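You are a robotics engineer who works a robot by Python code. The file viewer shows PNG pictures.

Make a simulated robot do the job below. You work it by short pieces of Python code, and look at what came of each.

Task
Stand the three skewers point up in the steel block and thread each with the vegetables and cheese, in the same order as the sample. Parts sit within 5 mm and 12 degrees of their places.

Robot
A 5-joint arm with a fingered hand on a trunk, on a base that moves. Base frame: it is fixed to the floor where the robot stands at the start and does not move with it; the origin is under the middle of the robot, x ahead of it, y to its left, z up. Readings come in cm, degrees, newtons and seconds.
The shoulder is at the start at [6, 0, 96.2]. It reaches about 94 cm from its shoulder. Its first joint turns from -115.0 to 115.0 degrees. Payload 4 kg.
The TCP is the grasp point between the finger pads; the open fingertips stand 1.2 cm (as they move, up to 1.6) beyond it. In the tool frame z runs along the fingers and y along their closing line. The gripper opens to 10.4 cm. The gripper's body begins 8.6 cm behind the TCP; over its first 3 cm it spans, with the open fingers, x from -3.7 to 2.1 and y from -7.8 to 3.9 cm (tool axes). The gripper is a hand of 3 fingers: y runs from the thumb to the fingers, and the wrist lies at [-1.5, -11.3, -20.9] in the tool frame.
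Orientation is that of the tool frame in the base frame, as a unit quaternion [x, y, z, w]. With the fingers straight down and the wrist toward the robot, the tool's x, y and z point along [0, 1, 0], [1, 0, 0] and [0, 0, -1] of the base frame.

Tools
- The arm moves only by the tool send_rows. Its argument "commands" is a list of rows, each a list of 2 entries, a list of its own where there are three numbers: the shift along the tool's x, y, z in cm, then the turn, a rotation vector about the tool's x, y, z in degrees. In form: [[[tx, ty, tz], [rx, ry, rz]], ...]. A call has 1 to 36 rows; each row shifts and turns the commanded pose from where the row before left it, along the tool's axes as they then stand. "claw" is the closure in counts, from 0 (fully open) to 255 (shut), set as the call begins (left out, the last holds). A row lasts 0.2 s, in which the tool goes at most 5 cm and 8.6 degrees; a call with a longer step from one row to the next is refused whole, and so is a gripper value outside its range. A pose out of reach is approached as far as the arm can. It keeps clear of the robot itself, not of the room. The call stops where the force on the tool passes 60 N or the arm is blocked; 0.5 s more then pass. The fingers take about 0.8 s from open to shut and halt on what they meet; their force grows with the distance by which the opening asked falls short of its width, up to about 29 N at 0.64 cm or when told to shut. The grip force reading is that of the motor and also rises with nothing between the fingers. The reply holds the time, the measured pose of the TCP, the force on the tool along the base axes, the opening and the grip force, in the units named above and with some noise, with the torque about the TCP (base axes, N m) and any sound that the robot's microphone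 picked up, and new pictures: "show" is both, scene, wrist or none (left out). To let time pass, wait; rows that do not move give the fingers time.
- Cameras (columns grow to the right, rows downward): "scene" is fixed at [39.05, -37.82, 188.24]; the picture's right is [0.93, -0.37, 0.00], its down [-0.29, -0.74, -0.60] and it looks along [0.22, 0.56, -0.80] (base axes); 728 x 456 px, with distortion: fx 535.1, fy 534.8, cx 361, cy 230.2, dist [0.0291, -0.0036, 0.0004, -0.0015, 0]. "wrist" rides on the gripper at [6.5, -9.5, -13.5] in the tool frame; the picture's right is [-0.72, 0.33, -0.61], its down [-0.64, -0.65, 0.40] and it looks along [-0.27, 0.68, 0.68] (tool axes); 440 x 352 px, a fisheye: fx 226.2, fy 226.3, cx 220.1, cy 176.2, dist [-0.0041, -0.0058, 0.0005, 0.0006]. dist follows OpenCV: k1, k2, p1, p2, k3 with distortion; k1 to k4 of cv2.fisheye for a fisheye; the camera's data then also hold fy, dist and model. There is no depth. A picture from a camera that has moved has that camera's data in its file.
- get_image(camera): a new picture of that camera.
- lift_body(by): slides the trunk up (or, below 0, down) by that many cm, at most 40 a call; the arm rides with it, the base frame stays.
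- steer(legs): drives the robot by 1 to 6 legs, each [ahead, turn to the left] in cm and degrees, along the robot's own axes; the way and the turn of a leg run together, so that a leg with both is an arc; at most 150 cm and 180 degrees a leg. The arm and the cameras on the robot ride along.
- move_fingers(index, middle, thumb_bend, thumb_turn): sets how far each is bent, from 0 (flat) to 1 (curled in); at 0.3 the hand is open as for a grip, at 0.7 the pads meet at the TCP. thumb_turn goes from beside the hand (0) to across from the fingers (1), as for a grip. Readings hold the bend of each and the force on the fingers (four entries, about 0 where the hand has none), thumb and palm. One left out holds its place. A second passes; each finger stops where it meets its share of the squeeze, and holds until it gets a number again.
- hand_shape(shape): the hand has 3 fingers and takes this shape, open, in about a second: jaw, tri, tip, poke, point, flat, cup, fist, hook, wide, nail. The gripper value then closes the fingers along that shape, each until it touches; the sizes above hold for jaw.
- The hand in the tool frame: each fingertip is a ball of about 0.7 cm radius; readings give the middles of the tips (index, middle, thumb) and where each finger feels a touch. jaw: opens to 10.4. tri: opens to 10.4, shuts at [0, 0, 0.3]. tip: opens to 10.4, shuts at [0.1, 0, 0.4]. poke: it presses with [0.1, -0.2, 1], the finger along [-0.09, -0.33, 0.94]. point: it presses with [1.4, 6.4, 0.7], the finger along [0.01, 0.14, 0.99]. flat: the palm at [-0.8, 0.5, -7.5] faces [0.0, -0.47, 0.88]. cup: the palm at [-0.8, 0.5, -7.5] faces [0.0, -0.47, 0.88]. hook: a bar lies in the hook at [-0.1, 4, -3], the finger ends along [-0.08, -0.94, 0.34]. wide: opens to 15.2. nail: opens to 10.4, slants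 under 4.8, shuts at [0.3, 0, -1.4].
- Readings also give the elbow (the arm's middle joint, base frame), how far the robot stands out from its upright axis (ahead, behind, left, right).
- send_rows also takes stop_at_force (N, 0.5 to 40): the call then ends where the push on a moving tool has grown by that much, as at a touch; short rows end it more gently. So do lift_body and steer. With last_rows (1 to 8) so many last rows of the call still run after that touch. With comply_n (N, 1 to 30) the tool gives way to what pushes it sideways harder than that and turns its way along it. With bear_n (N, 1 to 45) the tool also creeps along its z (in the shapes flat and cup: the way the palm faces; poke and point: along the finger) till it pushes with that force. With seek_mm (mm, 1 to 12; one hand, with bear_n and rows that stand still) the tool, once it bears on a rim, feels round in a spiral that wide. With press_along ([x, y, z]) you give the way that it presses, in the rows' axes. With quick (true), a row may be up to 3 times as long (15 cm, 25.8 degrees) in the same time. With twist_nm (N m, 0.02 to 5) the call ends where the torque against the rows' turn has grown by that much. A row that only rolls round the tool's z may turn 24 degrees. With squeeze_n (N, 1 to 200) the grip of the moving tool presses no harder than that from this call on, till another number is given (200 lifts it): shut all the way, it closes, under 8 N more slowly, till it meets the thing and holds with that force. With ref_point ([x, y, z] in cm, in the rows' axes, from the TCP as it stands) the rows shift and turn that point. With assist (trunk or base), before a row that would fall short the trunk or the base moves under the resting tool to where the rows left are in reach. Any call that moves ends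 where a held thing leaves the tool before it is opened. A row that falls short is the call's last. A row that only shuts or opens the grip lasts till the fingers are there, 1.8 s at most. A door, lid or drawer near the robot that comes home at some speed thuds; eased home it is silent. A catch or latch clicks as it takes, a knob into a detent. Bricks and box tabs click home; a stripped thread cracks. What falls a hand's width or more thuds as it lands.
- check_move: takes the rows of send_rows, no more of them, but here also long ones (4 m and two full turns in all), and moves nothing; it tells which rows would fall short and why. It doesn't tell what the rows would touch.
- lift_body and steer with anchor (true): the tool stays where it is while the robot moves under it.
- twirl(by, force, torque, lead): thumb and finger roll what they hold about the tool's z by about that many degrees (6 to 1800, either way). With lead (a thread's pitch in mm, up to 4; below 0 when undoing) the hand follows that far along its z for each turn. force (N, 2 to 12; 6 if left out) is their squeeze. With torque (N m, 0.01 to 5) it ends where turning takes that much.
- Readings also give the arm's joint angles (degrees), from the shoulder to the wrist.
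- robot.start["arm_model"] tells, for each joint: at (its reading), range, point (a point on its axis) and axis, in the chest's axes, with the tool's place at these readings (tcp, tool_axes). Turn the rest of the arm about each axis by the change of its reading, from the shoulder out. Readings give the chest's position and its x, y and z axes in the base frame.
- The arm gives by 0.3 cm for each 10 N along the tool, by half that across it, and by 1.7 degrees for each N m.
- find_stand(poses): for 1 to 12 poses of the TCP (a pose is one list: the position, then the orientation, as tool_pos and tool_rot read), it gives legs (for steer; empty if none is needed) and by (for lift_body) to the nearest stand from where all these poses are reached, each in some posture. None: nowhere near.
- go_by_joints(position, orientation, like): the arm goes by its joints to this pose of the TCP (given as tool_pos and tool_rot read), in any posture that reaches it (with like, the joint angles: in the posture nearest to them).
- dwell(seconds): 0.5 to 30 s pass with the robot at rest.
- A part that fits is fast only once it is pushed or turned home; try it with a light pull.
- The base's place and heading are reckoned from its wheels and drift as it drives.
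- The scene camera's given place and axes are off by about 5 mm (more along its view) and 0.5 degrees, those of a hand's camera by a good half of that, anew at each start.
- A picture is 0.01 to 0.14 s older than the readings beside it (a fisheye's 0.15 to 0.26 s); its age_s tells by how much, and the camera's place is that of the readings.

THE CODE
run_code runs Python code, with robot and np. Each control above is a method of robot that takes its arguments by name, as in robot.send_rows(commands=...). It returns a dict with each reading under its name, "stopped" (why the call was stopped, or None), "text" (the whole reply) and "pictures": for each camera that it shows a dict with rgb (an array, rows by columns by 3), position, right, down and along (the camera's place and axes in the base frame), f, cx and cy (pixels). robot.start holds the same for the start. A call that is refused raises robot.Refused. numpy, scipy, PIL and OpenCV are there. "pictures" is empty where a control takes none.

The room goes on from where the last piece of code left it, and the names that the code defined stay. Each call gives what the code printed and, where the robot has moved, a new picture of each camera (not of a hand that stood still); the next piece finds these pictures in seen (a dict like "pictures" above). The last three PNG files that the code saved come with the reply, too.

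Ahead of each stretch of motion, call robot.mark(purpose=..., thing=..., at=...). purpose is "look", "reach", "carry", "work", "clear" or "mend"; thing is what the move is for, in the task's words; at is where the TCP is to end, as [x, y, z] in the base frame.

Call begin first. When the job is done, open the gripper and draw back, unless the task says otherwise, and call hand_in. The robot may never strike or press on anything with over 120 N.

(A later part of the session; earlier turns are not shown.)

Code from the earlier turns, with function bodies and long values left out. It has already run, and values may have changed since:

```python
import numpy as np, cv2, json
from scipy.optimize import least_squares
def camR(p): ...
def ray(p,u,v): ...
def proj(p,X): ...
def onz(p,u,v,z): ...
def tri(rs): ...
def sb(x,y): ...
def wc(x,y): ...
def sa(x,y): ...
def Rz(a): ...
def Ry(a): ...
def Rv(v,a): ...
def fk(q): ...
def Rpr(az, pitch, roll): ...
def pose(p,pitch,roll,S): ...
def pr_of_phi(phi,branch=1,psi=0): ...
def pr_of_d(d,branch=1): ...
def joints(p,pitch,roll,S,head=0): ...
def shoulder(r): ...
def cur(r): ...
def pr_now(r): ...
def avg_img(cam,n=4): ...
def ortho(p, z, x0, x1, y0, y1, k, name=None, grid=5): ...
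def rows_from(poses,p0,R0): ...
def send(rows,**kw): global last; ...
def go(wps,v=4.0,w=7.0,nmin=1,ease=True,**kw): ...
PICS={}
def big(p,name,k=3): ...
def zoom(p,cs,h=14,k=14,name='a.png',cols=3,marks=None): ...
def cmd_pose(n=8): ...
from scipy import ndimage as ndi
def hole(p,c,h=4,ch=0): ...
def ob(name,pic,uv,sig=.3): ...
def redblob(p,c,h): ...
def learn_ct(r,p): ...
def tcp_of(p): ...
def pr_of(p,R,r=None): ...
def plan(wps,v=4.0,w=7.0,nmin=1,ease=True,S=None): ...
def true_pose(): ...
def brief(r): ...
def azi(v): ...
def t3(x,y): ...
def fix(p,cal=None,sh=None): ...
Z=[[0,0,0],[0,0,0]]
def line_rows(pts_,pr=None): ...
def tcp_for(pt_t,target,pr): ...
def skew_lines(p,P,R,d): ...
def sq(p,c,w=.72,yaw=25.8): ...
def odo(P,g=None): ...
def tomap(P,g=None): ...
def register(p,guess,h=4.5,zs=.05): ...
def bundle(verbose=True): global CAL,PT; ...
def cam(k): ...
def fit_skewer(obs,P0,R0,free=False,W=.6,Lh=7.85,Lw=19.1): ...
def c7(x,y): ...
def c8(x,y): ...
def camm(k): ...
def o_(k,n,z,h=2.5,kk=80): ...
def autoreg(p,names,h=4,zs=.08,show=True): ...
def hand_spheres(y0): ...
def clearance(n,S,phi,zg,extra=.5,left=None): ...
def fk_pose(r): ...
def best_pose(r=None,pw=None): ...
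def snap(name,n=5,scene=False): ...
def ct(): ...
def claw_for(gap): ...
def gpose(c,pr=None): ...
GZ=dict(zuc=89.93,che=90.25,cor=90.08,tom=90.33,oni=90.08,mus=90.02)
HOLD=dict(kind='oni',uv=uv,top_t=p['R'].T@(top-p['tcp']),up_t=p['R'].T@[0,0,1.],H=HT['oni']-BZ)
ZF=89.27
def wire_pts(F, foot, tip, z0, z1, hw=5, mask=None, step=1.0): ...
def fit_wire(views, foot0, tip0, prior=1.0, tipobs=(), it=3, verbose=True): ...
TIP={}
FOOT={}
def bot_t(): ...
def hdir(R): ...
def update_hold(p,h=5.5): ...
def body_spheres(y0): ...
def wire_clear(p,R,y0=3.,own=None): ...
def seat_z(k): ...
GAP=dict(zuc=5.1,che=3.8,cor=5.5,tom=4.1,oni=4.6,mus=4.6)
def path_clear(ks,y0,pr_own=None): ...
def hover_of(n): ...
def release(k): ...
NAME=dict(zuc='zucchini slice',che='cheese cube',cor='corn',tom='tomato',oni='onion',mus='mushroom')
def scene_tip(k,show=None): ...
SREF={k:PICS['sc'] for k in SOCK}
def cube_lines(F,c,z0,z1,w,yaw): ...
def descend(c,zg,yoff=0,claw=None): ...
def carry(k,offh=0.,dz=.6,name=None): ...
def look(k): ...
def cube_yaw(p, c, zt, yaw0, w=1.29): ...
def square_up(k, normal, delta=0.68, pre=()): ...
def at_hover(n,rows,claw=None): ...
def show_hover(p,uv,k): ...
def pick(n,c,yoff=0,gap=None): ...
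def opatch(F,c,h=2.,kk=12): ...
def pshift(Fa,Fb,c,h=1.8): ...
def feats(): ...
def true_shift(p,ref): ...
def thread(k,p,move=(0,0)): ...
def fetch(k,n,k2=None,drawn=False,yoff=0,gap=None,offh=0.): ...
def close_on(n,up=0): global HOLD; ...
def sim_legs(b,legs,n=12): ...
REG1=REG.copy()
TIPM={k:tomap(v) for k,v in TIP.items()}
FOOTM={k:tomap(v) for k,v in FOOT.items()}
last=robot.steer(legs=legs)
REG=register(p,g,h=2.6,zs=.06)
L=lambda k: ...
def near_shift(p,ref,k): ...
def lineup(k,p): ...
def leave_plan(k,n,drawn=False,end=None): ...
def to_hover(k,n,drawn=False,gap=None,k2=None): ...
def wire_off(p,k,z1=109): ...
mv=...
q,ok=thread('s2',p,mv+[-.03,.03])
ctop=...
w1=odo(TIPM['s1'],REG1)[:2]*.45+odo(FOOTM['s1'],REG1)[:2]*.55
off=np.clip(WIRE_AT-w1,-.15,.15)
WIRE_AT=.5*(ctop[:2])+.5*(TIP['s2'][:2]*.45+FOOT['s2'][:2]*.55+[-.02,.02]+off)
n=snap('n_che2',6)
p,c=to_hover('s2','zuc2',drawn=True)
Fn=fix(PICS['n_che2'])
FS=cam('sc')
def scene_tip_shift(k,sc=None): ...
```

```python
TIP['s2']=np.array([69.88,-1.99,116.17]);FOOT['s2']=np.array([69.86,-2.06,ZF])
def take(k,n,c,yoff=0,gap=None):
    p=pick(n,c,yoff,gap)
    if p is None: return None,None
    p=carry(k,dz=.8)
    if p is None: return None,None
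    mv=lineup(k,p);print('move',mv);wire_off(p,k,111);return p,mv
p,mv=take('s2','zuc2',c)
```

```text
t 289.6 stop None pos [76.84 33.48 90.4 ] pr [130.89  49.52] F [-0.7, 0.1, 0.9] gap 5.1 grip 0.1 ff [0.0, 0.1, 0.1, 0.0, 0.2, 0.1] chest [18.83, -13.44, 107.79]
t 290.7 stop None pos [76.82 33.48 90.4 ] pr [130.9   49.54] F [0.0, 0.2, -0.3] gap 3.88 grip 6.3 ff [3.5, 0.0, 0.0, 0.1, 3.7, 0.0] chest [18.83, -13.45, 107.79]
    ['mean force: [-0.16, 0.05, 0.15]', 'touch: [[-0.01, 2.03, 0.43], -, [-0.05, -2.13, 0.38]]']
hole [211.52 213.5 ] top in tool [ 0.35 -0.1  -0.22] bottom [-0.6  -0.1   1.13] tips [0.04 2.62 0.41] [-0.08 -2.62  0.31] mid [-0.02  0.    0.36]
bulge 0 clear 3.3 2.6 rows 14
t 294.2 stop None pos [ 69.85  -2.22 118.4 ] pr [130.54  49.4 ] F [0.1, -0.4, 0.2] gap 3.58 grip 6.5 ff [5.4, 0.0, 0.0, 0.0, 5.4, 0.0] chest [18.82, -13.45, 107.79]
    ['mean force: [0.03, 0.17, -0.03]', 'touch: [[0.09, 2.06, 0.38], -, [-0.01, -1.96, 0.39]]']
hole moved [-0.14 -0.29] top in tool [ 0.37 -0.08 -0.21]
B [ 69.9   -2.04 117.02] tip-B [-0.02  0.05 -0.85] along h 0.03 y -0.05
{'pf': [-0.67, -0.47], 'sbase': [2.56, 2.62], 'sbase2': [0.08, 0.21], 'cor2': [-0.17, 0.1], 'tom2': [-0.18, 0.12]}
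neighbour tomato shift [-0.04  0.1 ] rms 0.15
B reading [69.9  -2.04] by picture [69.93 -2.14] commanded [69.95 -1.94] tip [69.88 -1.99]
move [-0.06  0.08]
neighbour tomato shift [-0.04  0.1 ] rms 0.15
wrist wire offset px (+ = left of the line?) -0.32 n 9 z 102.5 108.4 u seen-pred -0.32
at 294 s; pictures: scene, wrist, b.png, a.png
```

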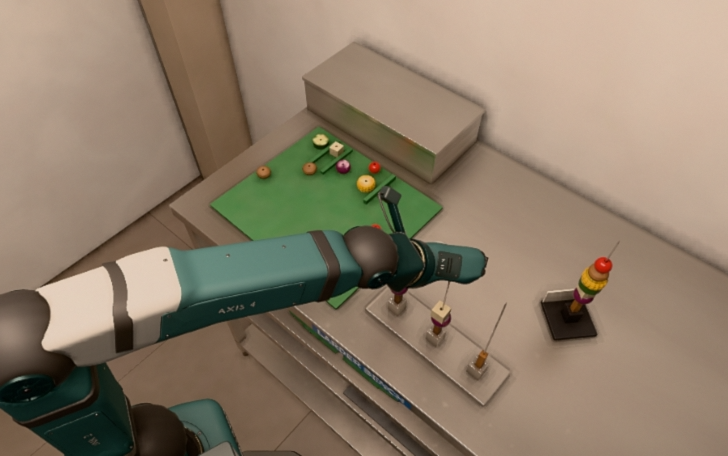

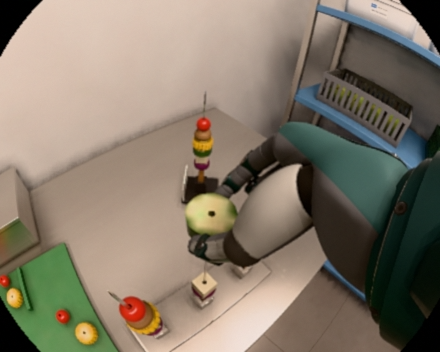

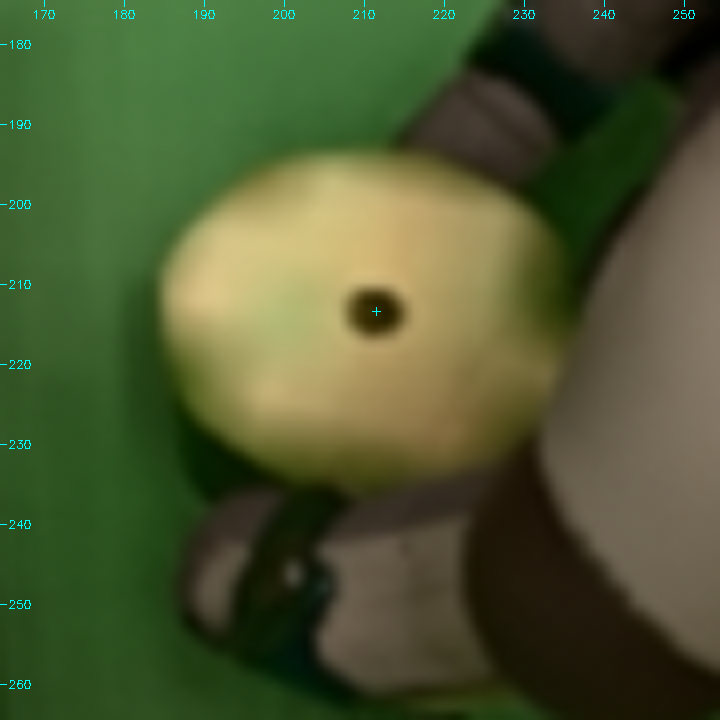

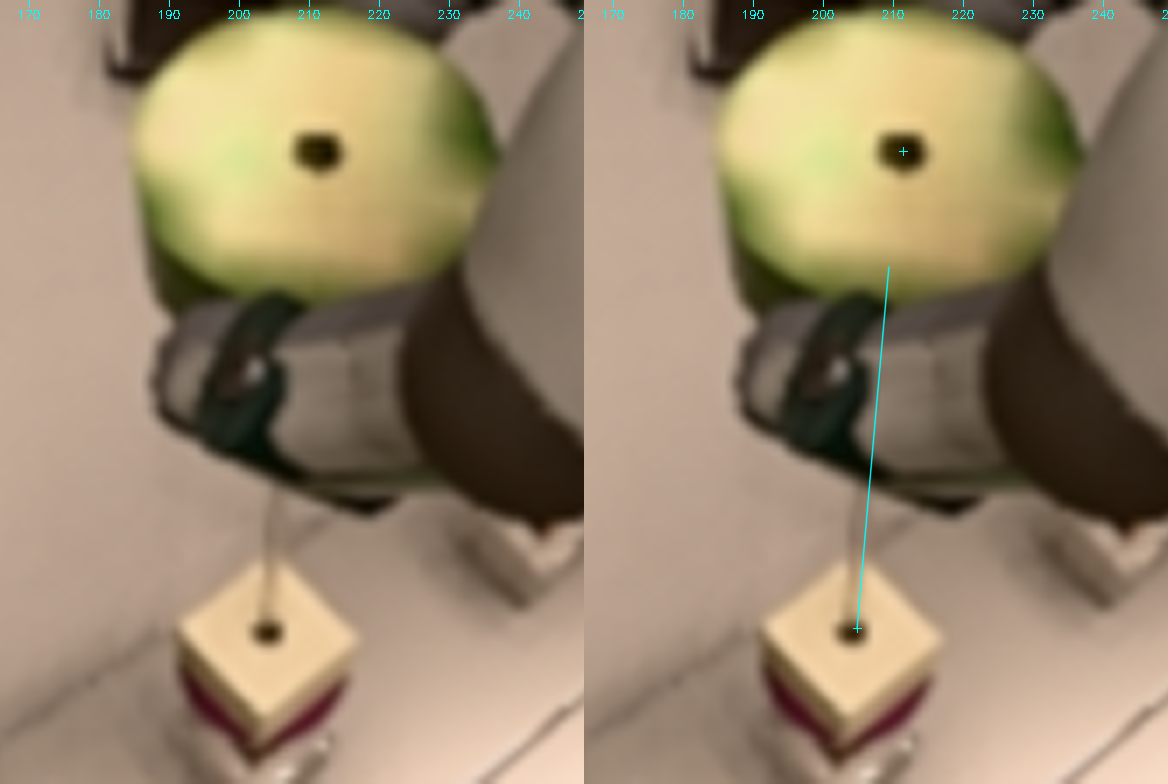

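```python
q,ok=thread('s2',p,mv);print(ok)
if ok:
    p,c=to_hover('s2','cor1');scene_tip_shift('s2');print(clearance('cor1',tomap(shoulder(last)),-35,GZ['cor']))
```

```text
t 302.7 stop stopped in row 20: the force on the tool changed by as much as was asked; the commanded pose now lies on the row's line, as far along as the tool got pos [ 69.72  -2.05 102.91] pr [130.56  49.49] F [0.4, -0.5, 1.1] gap 3.57 grip 5.7 ff [5.5, 0.1, 0.0, 0.0, 5.4, 0.0] chest [18.81, -13.46, 107.79]
    ['touch: [[0.09, 2.14, 0.41], -, [-0.05, -1.97, 0.29]]', "stopped in row 20: the force on the tool changed by as much as was asked; the commanded pose now lies on the row's line, as far along as the tool got"]
B [ 69.82  -1.89 101.53] seat 101.66 [0.0, -0.02, 0.02]
True
t 303.9 stop None pos [ 69.72  -2.05 102.88] pr [130.58  49.49] F [0.1, 0.8, -0.7] gap 5.82 grip 0.1 ff [0.1, 0.0, 0.0, 0.1, 0.1, 0.1] chest [18.82, -13.46, 107.79]
    ['mean force: [0.15, 0.06, 0.51]']
(120.0, 5, 3.0) clear [1.2 2.2 2.2 2.2 2.2 2.4] [2.4 2.1 3. ] rows 18 every row is in reach
t 307.9 stop None pos [73.1  40.49 93.39] pr [130.84  49.59] F [0.0, -0.1, -0.4] gap 5.88 grip 0.0 ff [0.0, 0.0, 0.0, 0.0, 0.0, 0.0] chest [18.82, -13.45, 107.79]
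    ['mean force: [0.17, 0.19, 0.18]']
hole [210.03 227.89] [73.27 40.8  91.08] map [73.23 40.7  91.08]
scene wire offsets px: n 28 upper -0.24 lower -0.13
tip shift px [-0.08  0.72] cm [-0.08 -0.12] rms 0.23
yaz 2 reach 56.1 rib2 0.49 tom1 1.55
at 308 s; pictures: scene, wrist, b.png, a.png, c.png
```

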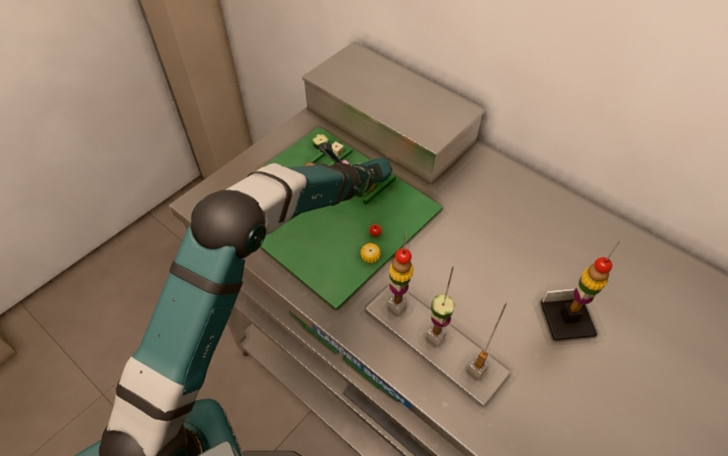

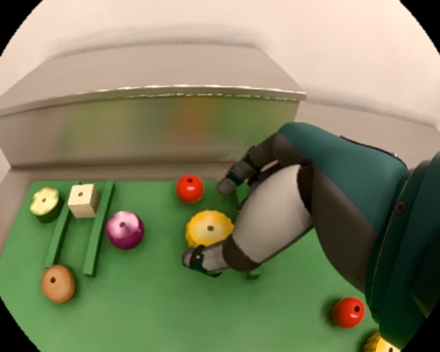

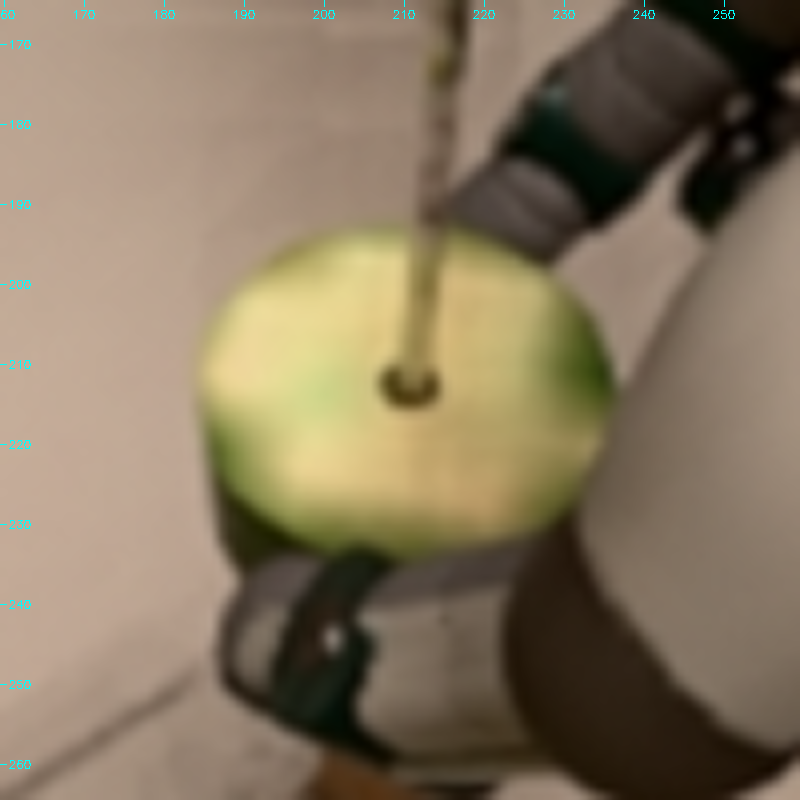

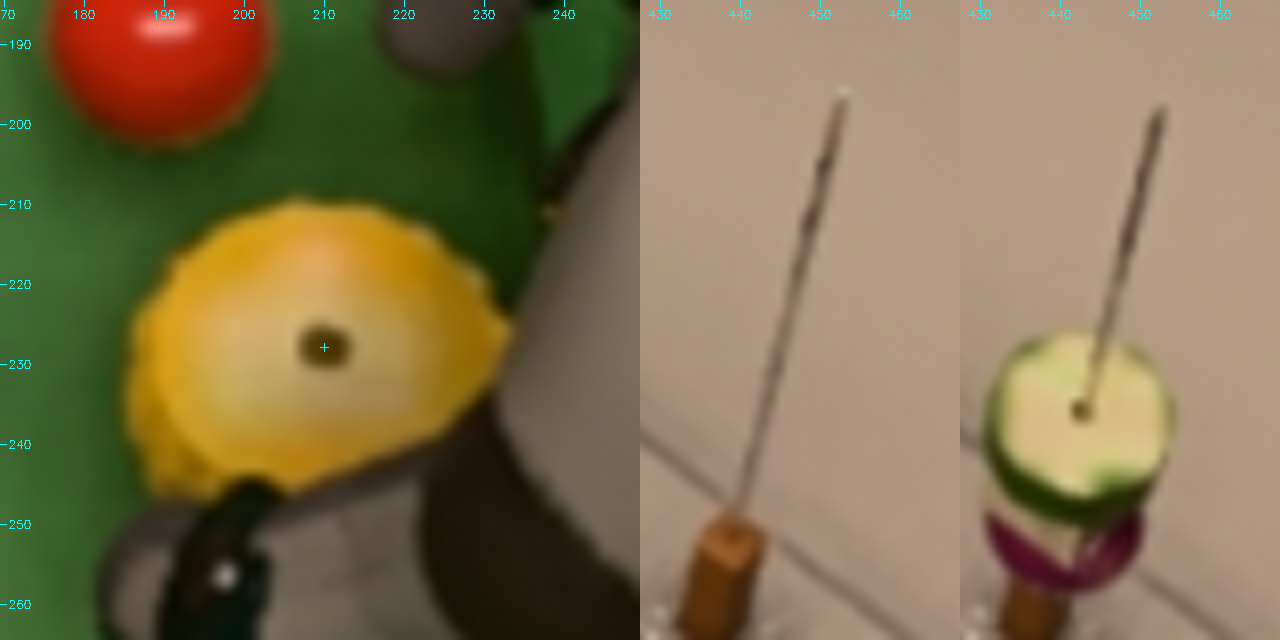

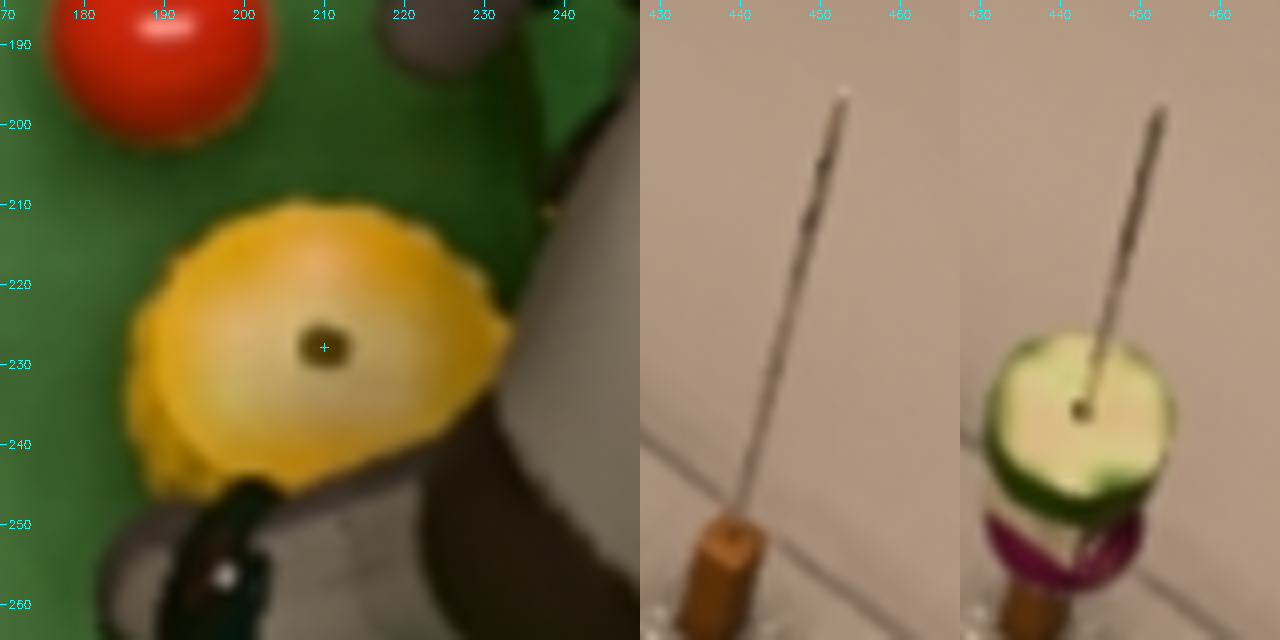

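```python
def to_hover(k,n,drawn=False,gap=None,k2=None):
    if not drawn: release(k)
    rows,ks=leave_plan(k,n,drawn);need=gap or GAP[n[:3]]
    p,c,uv=at_hover(n,rows,claw_for(need+.1) if last['finger_gap']<need else None);show_hover(p,uv,k2 or k);scene_tip_shift(k2 or k)
    print(clearance(n,tomap(shoulder(last)),-35,GZ[n[:3]]));return p,c
p,mv=take('s2','cor1',c,gap=5.3)
```

```text
t 309.8 stop None pos [73.36 40.54 90.45] pr [130.74  49.51] F [-0.4, 0.4, 0.3] gap 5.43 grip 0.0 ff [0.0, 0.0, 0.0, 0.1, 0.0, 0.0] chest [18.83, -13.45, 107.79]
t 311.1 stop None pos [73.35 40.53 90.43] pr [130.77  49.5 ] F [0.1, -0.7, 0.4] gap 3.99 grip 6.3 ff [5.3, 0.0, 0.1, 0.2, 5.2, 0.0] chest [18.83, -13.45, 107.79]
    ['mean force: [-0.12, 0.03, 0.05]', 'touch: [[-0.03, 2.08, 0.24], -, [0.0, -2.34, 0.31]]']
hole [212.   211.98] top in tool [ 0.53 -0.21 -0.57] bottom [-0.67 -0.21  1.13] tips [0.02 2.62 0.37] [ 0.05 -2.86  0.26] mid [ 0.04 -0.12  0.32]
bulge 0 clear 3.2 2.4 rows 16
t 315.0 stop None pos [ 70.06  -2.13 118.33] pr [131.02  49.47] F [0.6, -0.4, 0.1] gap 3.91 grip 6.4 ff [5.2, 0.0, 0.0, 0.0, 5.1, 0.0] chest [18.82, -13.46, 107.79]
    ['mean force: [-0.34, -0.41, -0.42]', 'touch: [[0.05, 2.16, 0.31], -, [0.08, -2.35, 0.34]]']
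hole moved [ 0.13 -0.61] top in tool [ 0.53 -0.16 -0.56]
B [ 70.07  -1.93 116.92] tip-B [-0.19 -0.06 -0.75] along h -0.16 y -0.12
{'pf': [-1.02, -0.74], 'sbase2': [0.86, -0.32], 'cor2': [-0.28, -0.16], 'tom2': [-0.29, -0.15]}
neighbour tomato shift [-0.13 -0.07] rms 0.16
B reading [70.07 -1.93] by picture [70.2  -1.86] commanded [69.94 -1.97] tip [69.88 -1.99]
move [-0.23 -0.09]
neighbour tomato shift [-0.13 -0.07] rms 0.16
wrist wire offset px (+ = left of the line?) -0.44 n 10 z 104.1 107.5 u seen-pred -0.44
at 315 s; pictures: scene, wrist, b.png, a.png
```

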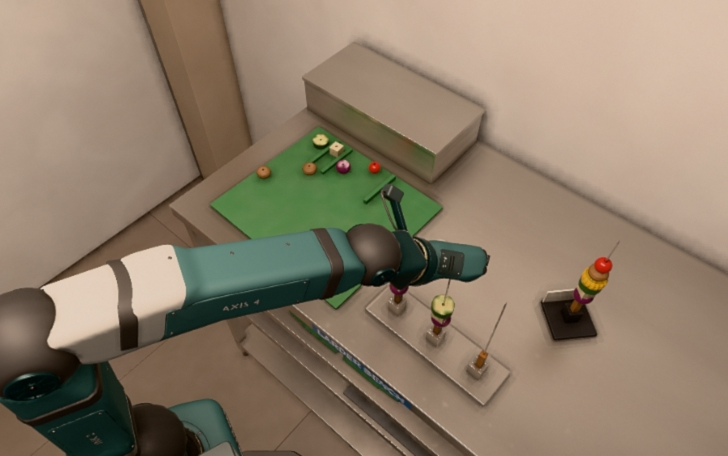

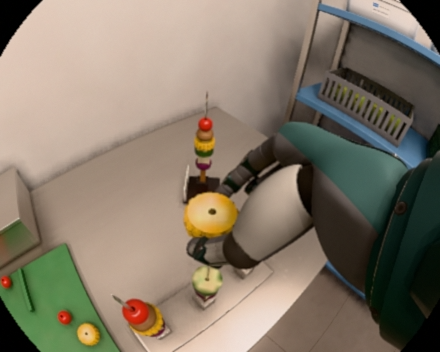

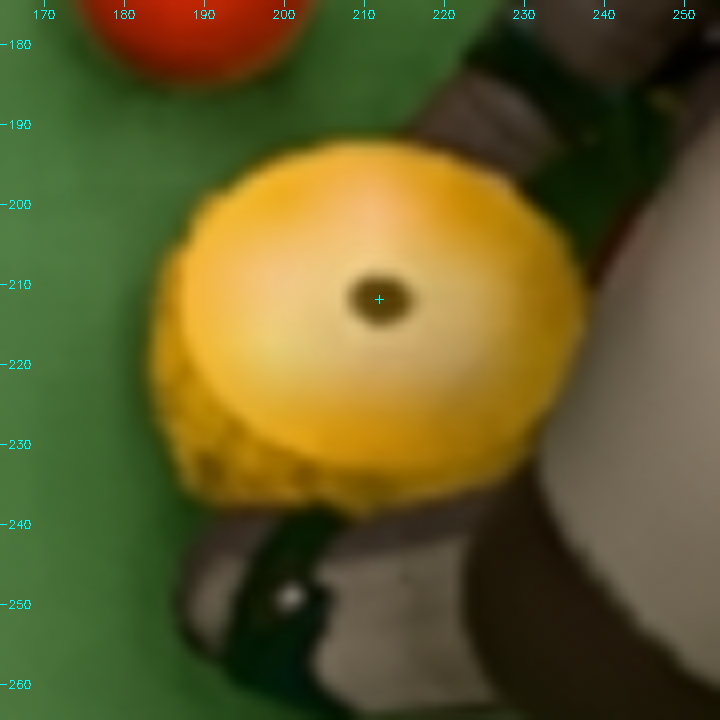

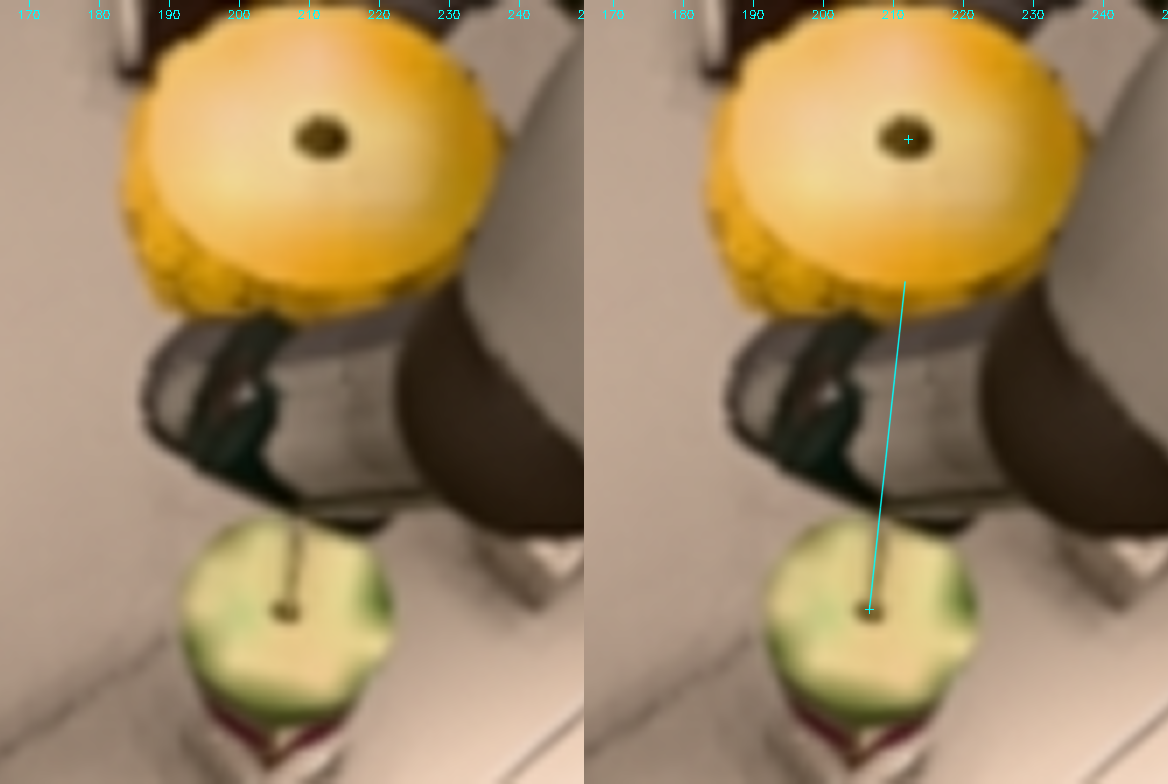

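```python
q,ok=thread('s2',p,mv+[.02,.02]);print(ok)
if ok: p,c=to_hover('s2','mus2')
```

```text
t 323.0 stop stopped in row 22: the force on the tool changed by as much as was asked; the commanded pose now lies on the row's line, as far along as the tool got pos [ 69.73  -2.29 104.42] pr [131.06  49.45] F [0.1, 0.6, 1.6] gap 3.91 grip 5.7 ff [5.1, 0.0, 0.1, 0.0, 5.0, 0.1] chest [18.81, -13.46, 107.79]
    ['touch: [[0.05, 2.08, 0.33], -, [0.16, -2.34, 0.37]]', "stopped in row 22: the force on the tool changed by as much as was asked; the commanded pose now lies on the row's line, as far along as the tool got"]
B [ 69.72  -2.08 103.06] seat 103.31 [-0.04, 0.02, 0.01]
True
t 324.2 stop None pos [ 69.74  -2.28 104.39] pr [131.09  49.47] F [0.5, -0.7, -0.8] gap 5.92 grip 0.2 ff [0.0, 0.0, 0.1, 0.1, 0.1, 0.0] chest [18.82, -13.46, 107.79]
    ['mean force: [0.1, 0.03, 0.39]']
(120.0, 5, 3.0) clear [0.9 2.4 2.4 2.4 2.5 2.5] [2.3 2.4 2.8] rows 20 every row is in reach
t 328.7 stop None pos [62.26 50.54 93.28] pr [130.95  49.38] F [-0.1, -0.6, 0.7] gap 5.94 grip 0.1 ff [0.0, 0.0, 0.0, 0.1, 0.0, 0.1] chest [18.82, -13.46, 107.79]
    ['mean force: [0.03, 0.51, 0.16]']
hole [209.13 228.5 ] [62.35 50.84 90.95] map [62.27 50.82 90.97]
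scene wire offsets px: n 25 upper -0.43 lower -0.3
tip shift px [ 0.01 -0.1 ] cm [0.01 0.02] rms 0.14
yaz 14 reach 56.0 rib1 0.61 rib0 1.25
at 329 s; pictures: scene, wrist, b.png, a.png
```

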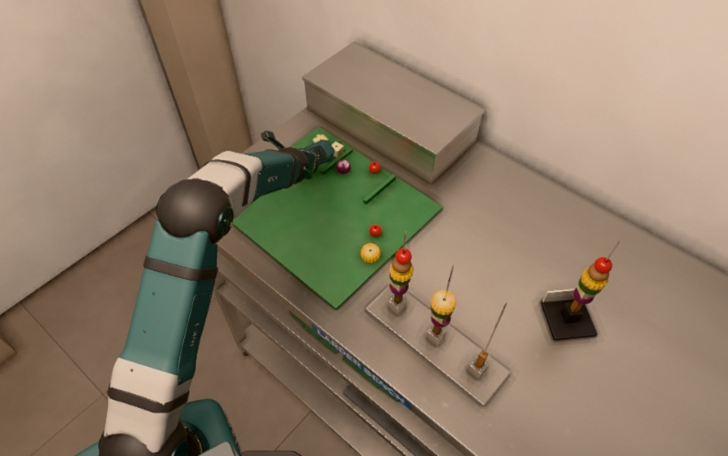

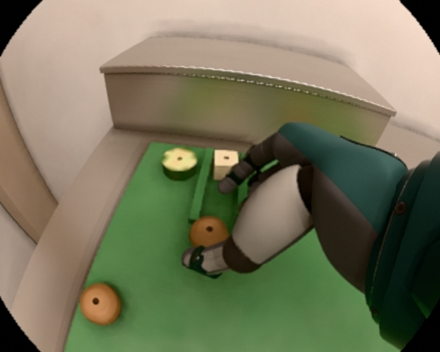

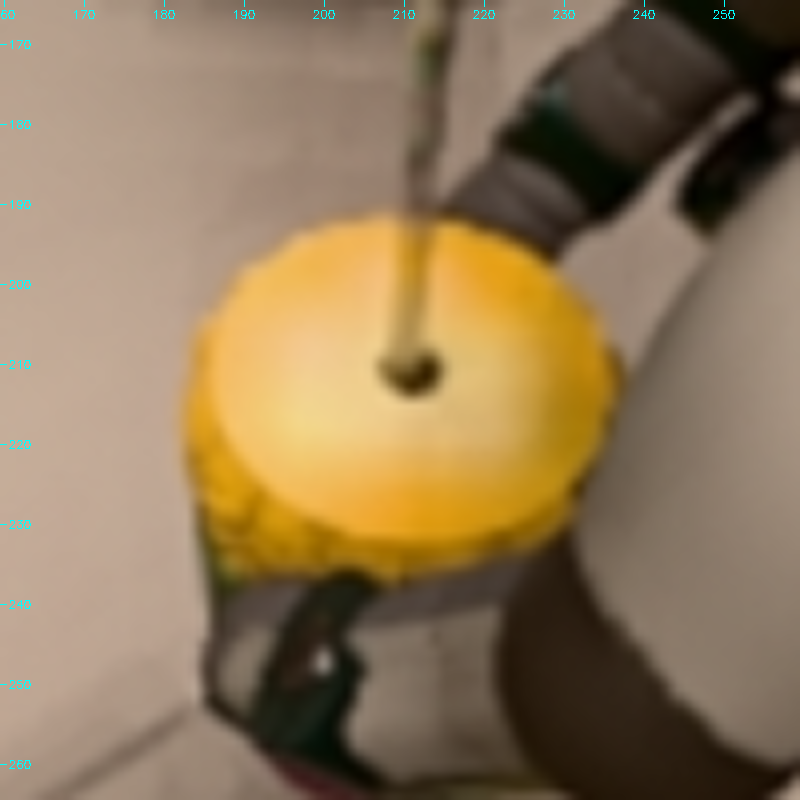

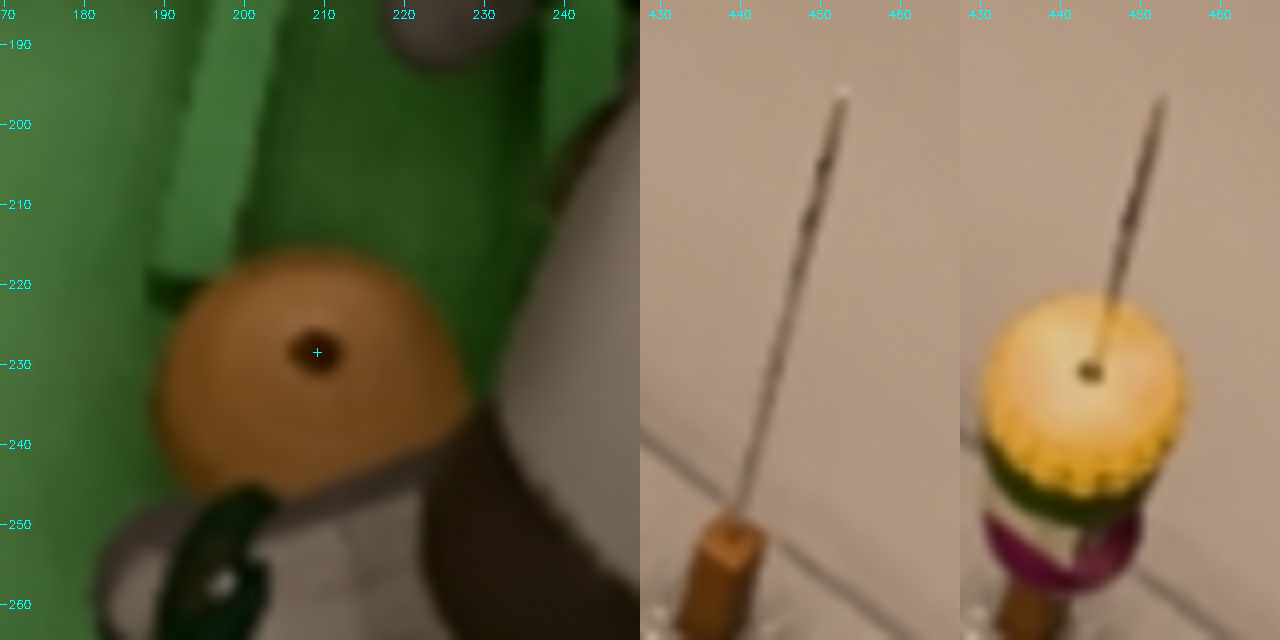

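```python
TIP['s2']=np.array([69.93,-1.97,116.17]);FOOT['s2']=np.array([69.90,-2.03,ZF])
p,mv=take('s2','mus2',c)
```

```text
t 330.5 stop None pos [62.51 50.82 90.35] pr [130.95  49.45] F [0.2, 0.0, -0.2] gap 4.74 grip 0.1 ff [0.0, 0.0, 0.0, 0.0, 0.0, 0.0] chest [18.83, -13.44, 107.79]
t 331.8 stop None pos [62.48 50.8  90.36] pr [130.98  49.46] F [1.3, 0.2, 1.3] gap 3.1 grip 5.8 ff [5.0, 0.0, 0.0, 0.0, 5.3, 0.1] chest [18.82, -13.45, 107.79]
    ['mean force: [-0.09, 0.04, 0.14]', 'touch: [[0.08, 1.55, 0.33], -, [-0.02, -1.9, 0.45]]']
hole [211.63 213.47] top in tool [ 0.45 -0.26 -0.45] bottom [-0.67 -0.25  1.15] tips [0.04 2.06 0.43] [ 0.03 -2.56  0.34] mid [ 0.04 -0.25  0.39]
bulge 0 clear 2.6 2.3 rows 18
t 336.0 stop None pos [ 69.86  -2.1  118.14] pr [130.83  49.2 ] F [0.4, 0.9, 0.3] gap 3.2 grip 6.2 ff [5.1, 0.0, 0.0, 0.1, 4.9, 0.1] chest [18.81, -13.46, 107.79]
    ['mean force: [-0.1, -0.58, 0.24]', 'touch: [[-0.03, 1.62, 0.23], -, [0.06, -1.95, 0.4]]']
hole moved [ 0.66 -0.01] top in tool [ 0.41 -0.23 -0.47]
B [ 69.78  -2.02 116.79] tip-B [ 0.15  0.05 -0.62] along h 0.13 y 0.09
{'pf': [-0.89, -0.65], 'sbase': [0.3, 2.43], 'sbase2': [-0.39, 0.13], 'cor2': [-0.29, -0.11], 'tom2': [-0.32, -0.13]}
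neighbour tomato shift [-0.17 -0.  ] rms 0.14
B reading [69.78 -2.02] by picture [69.95 -2.02] commanded [69.87 -2.1 ] tip [69.93 -1.97]
move [0.01 0.08]
neighbour tomato shift [-0.17 -0.  ] rms 0.14
wrist wire offset px (+ = left of the line?) -0.42 n 9 z 106.2 108.8 u seen-pred -0.42
at 336 s; pictures: scene, wrist, b.png, a.png
```

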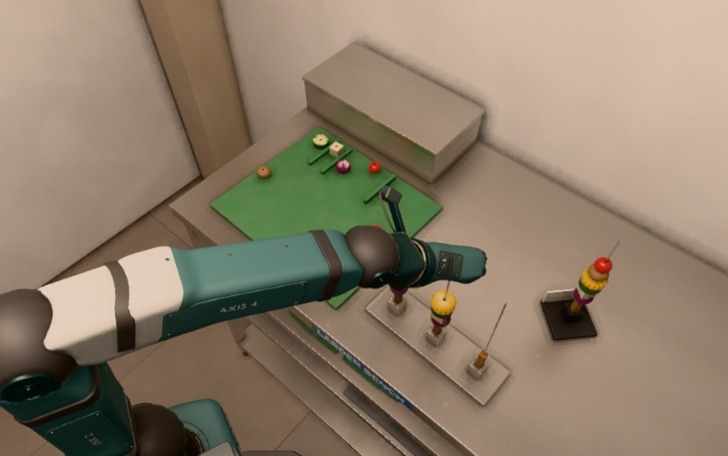

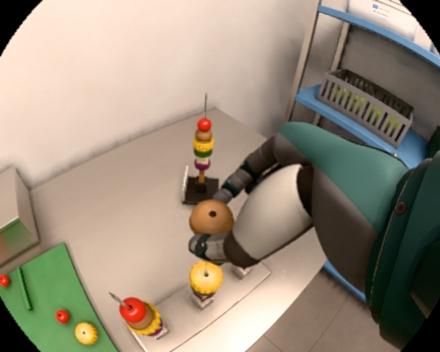

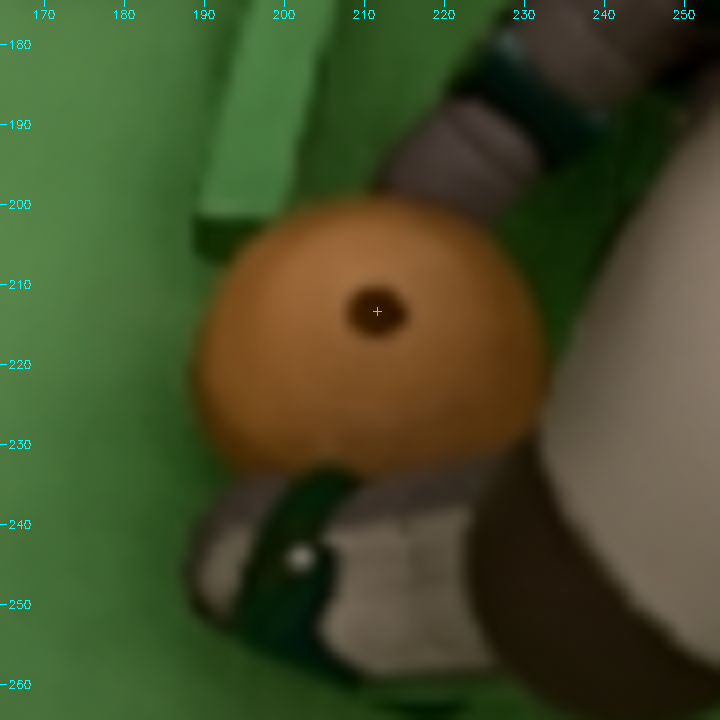

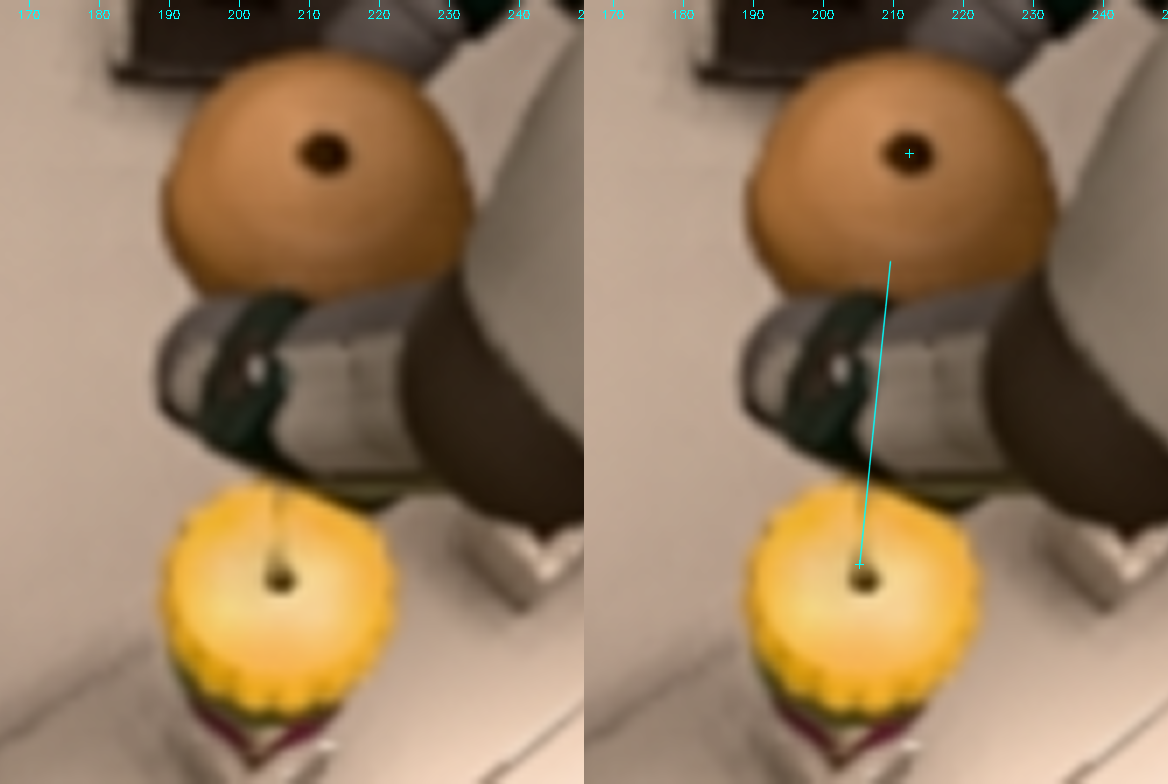

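```python
q,ok=thread('s2',p,mv+[.02,.02]);print(ok)
if ok:
    p,c=to_hover('s2','tom2');print(wire_clear(p['tcp']-[0,0,2.8],p['R'],3.))
```

```text
t 343.4 stop stopped in row 23: the force on the tool changed by as much as was asked; the commanded pose now lies on the row's line, as far along as the tool got pos [ 70.07  -2.13 106.57] pr [130.77  49.14] F [-0.7, -0.4, 1.9] gap 3.16 grip 5.9 ff [5.0, 0.1, 0.1, 0.0, 5.4, 0.0] chest [18.8, -13.46, 107.79]
    ['touch: [[0.03, 1.71, 0.33], -, [-0.01, -1.97, 0.39]]', "stopped in row 23: the force on the tool changed by as much as was asked; the commanded pose now lies on the row's line, as far along as the tool got"]
B [ 69.9   -1.94 105.13] seat 105.39 [0.02, 0.05, -0.04]
True
t 344.9 stop None pos [ 70.08  -2.14 106.53] pr [130.76  49.12] F [0.4, 0.5, 0.0] gap 5.23 grip 0.0 ff [0.0, 0.1, 0.0, 0.0, 0.0, 0.1] chest [18.82, -13.46, 107.79]
    ['mean force: [-0.05, 0.04, 0.49]']
(120.0, 5, 1.8) clear [0.7 2.2 2.2 2.2 2.3 2.1] [2.5 2.1 3.5] rows 15 every row is in reach
t 348.6 stop None pos [69.41 26.41 93.3 ] pr [131.01  49.52] F [-0.8, 0.1, -0.2] gap 5.2 grip 0.0 ff [0.1, 0.0, 0.0, 0.0, 0.0, 0.0] chest [18.83, -13.45, 107.79]
    ['mean force: [0.44, 0.32, 0.08]']
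hole [209.81 226.54] [69.46 26.61 91.62] map [69.46 26.53 91.64]
scene wire offsets px: n 19 upper -0.32 lower -0.3
tip shift px [-0.01  0.73] cm [-0.07 -0.12] rms 0.26
yaz -6 reach 44.4 cor2 1.53 rib2 8.69
{'s1': 4.9, 's2': 14.9, 's3': 26.9}
at 349 s; pictures: scene, wrist, b.png, a.png
```

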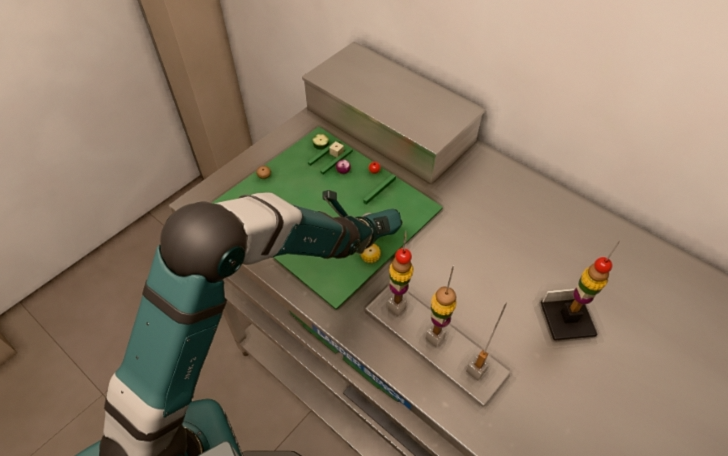

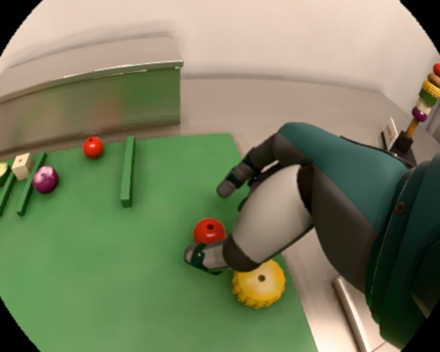

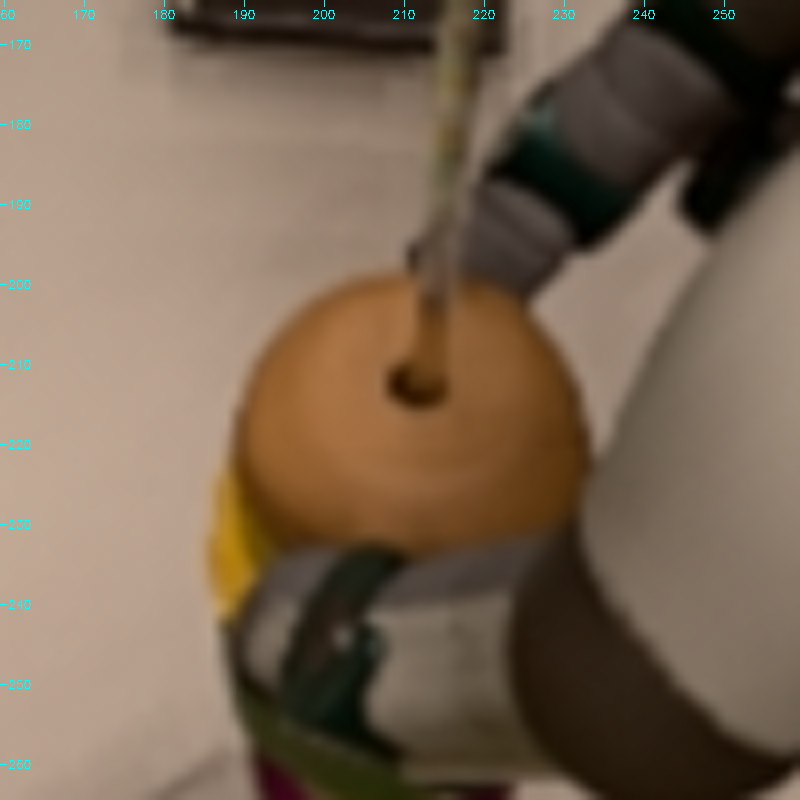

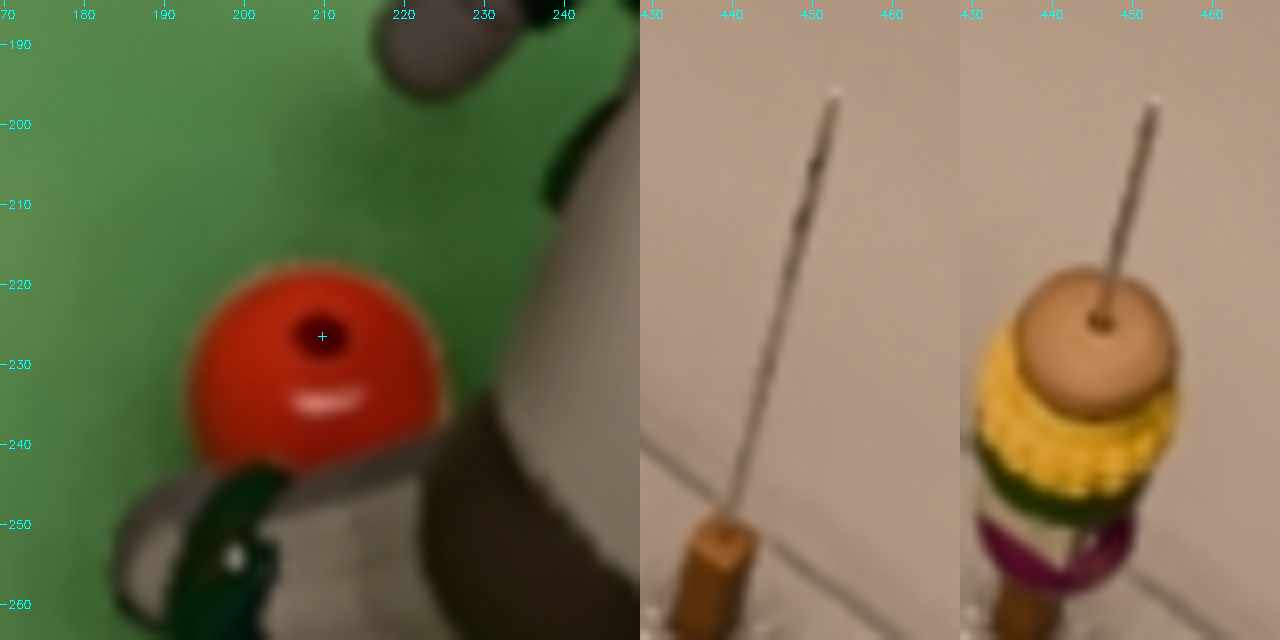

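```python
TIP['s2']=np.array([69.91,-2.02,116.17])
p,mv=take('s2','tom2',c)
```

```text
t 350.4 stop None pos [69.39 26.42 90.66] pr [131.    49.48] F [0.6, 0.0, -0.1] gap 4.35 grip 0.0 ff [0.0, 0.0, 0.0, 0.0, 0.0, 0.0] chest [18.82, -13.45, 107.79]
t 351.7 stop None pos [69.4  26.42 90.66] pr [131.01  49.48] F [-0.3, 0.1, -0.2] gap 2.67 grip 6.1 ff [3.6, 0.0, 0.0, 0.0, 3.5, 0.0] chest [18.82, -13.45, 107.79]
    ['mean force: [-0.2, -0.07, -0.07]', 'touch: [[0.05, 1.46, 0.36], -, [-0.13, -1.5, 0.26]]']
hole [211.71 208.42] top in tool [ 0.75 -0.11 -0.75] bottom [-0.75 -0.1   1.39] tips [-0.02  2.04  0.4 ] [ 0.03 -2.12  0.39] mid [ 0.   -0.04  0.4 ]
bulge 0 clear 3.0 2.7 rows 13
t 355.0 stop None pos [ 70.05  -2.15 118.51] pr [130.86  49.38] F [0.4, -0.2, -0.5] gap 2.72 grip 5.9 ff [4.6, 0.1, 0.0, 0.1, 4.8, 0.0] chest [18.82, -13.45, 107.79]
    ['mean force: [0.07, -0.13, -0.09]', 'touch: [[0.06, 1.43, 0.25], -, [-0.16, -1.39, 0.32]]']
hole moved [0.45 0.1 ] top in tool [ 0.73 -0.1  -0.77]
B [ 70.05  -1.96 116.93] tip-B [-0.14 -0.06 -0.76] along h -0.13 y -0.07
{'pf': [-0.79, -0.57], 'sbase2': [-0.31, 0.07], 'cor2': [-0.17, -0.04]}
neighbour tomato shift [-0.07  0.02] rms 0.16
B reading [70.05 -1.96] by picture [70.12 -1.98] commanded [69.94 -2.1 ] tip [69.91 -2.02]
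move [-0.14  0.  ]
neighbour tomato shift [-0.07  0.02] rms 0.16
wrist wire offset px (+ = left of the line?) -0.56 n 7 z 108.1 110.0 u seen-pred -0.56
at 355 s; pictures: scene, wrist, b.png, a.png
```

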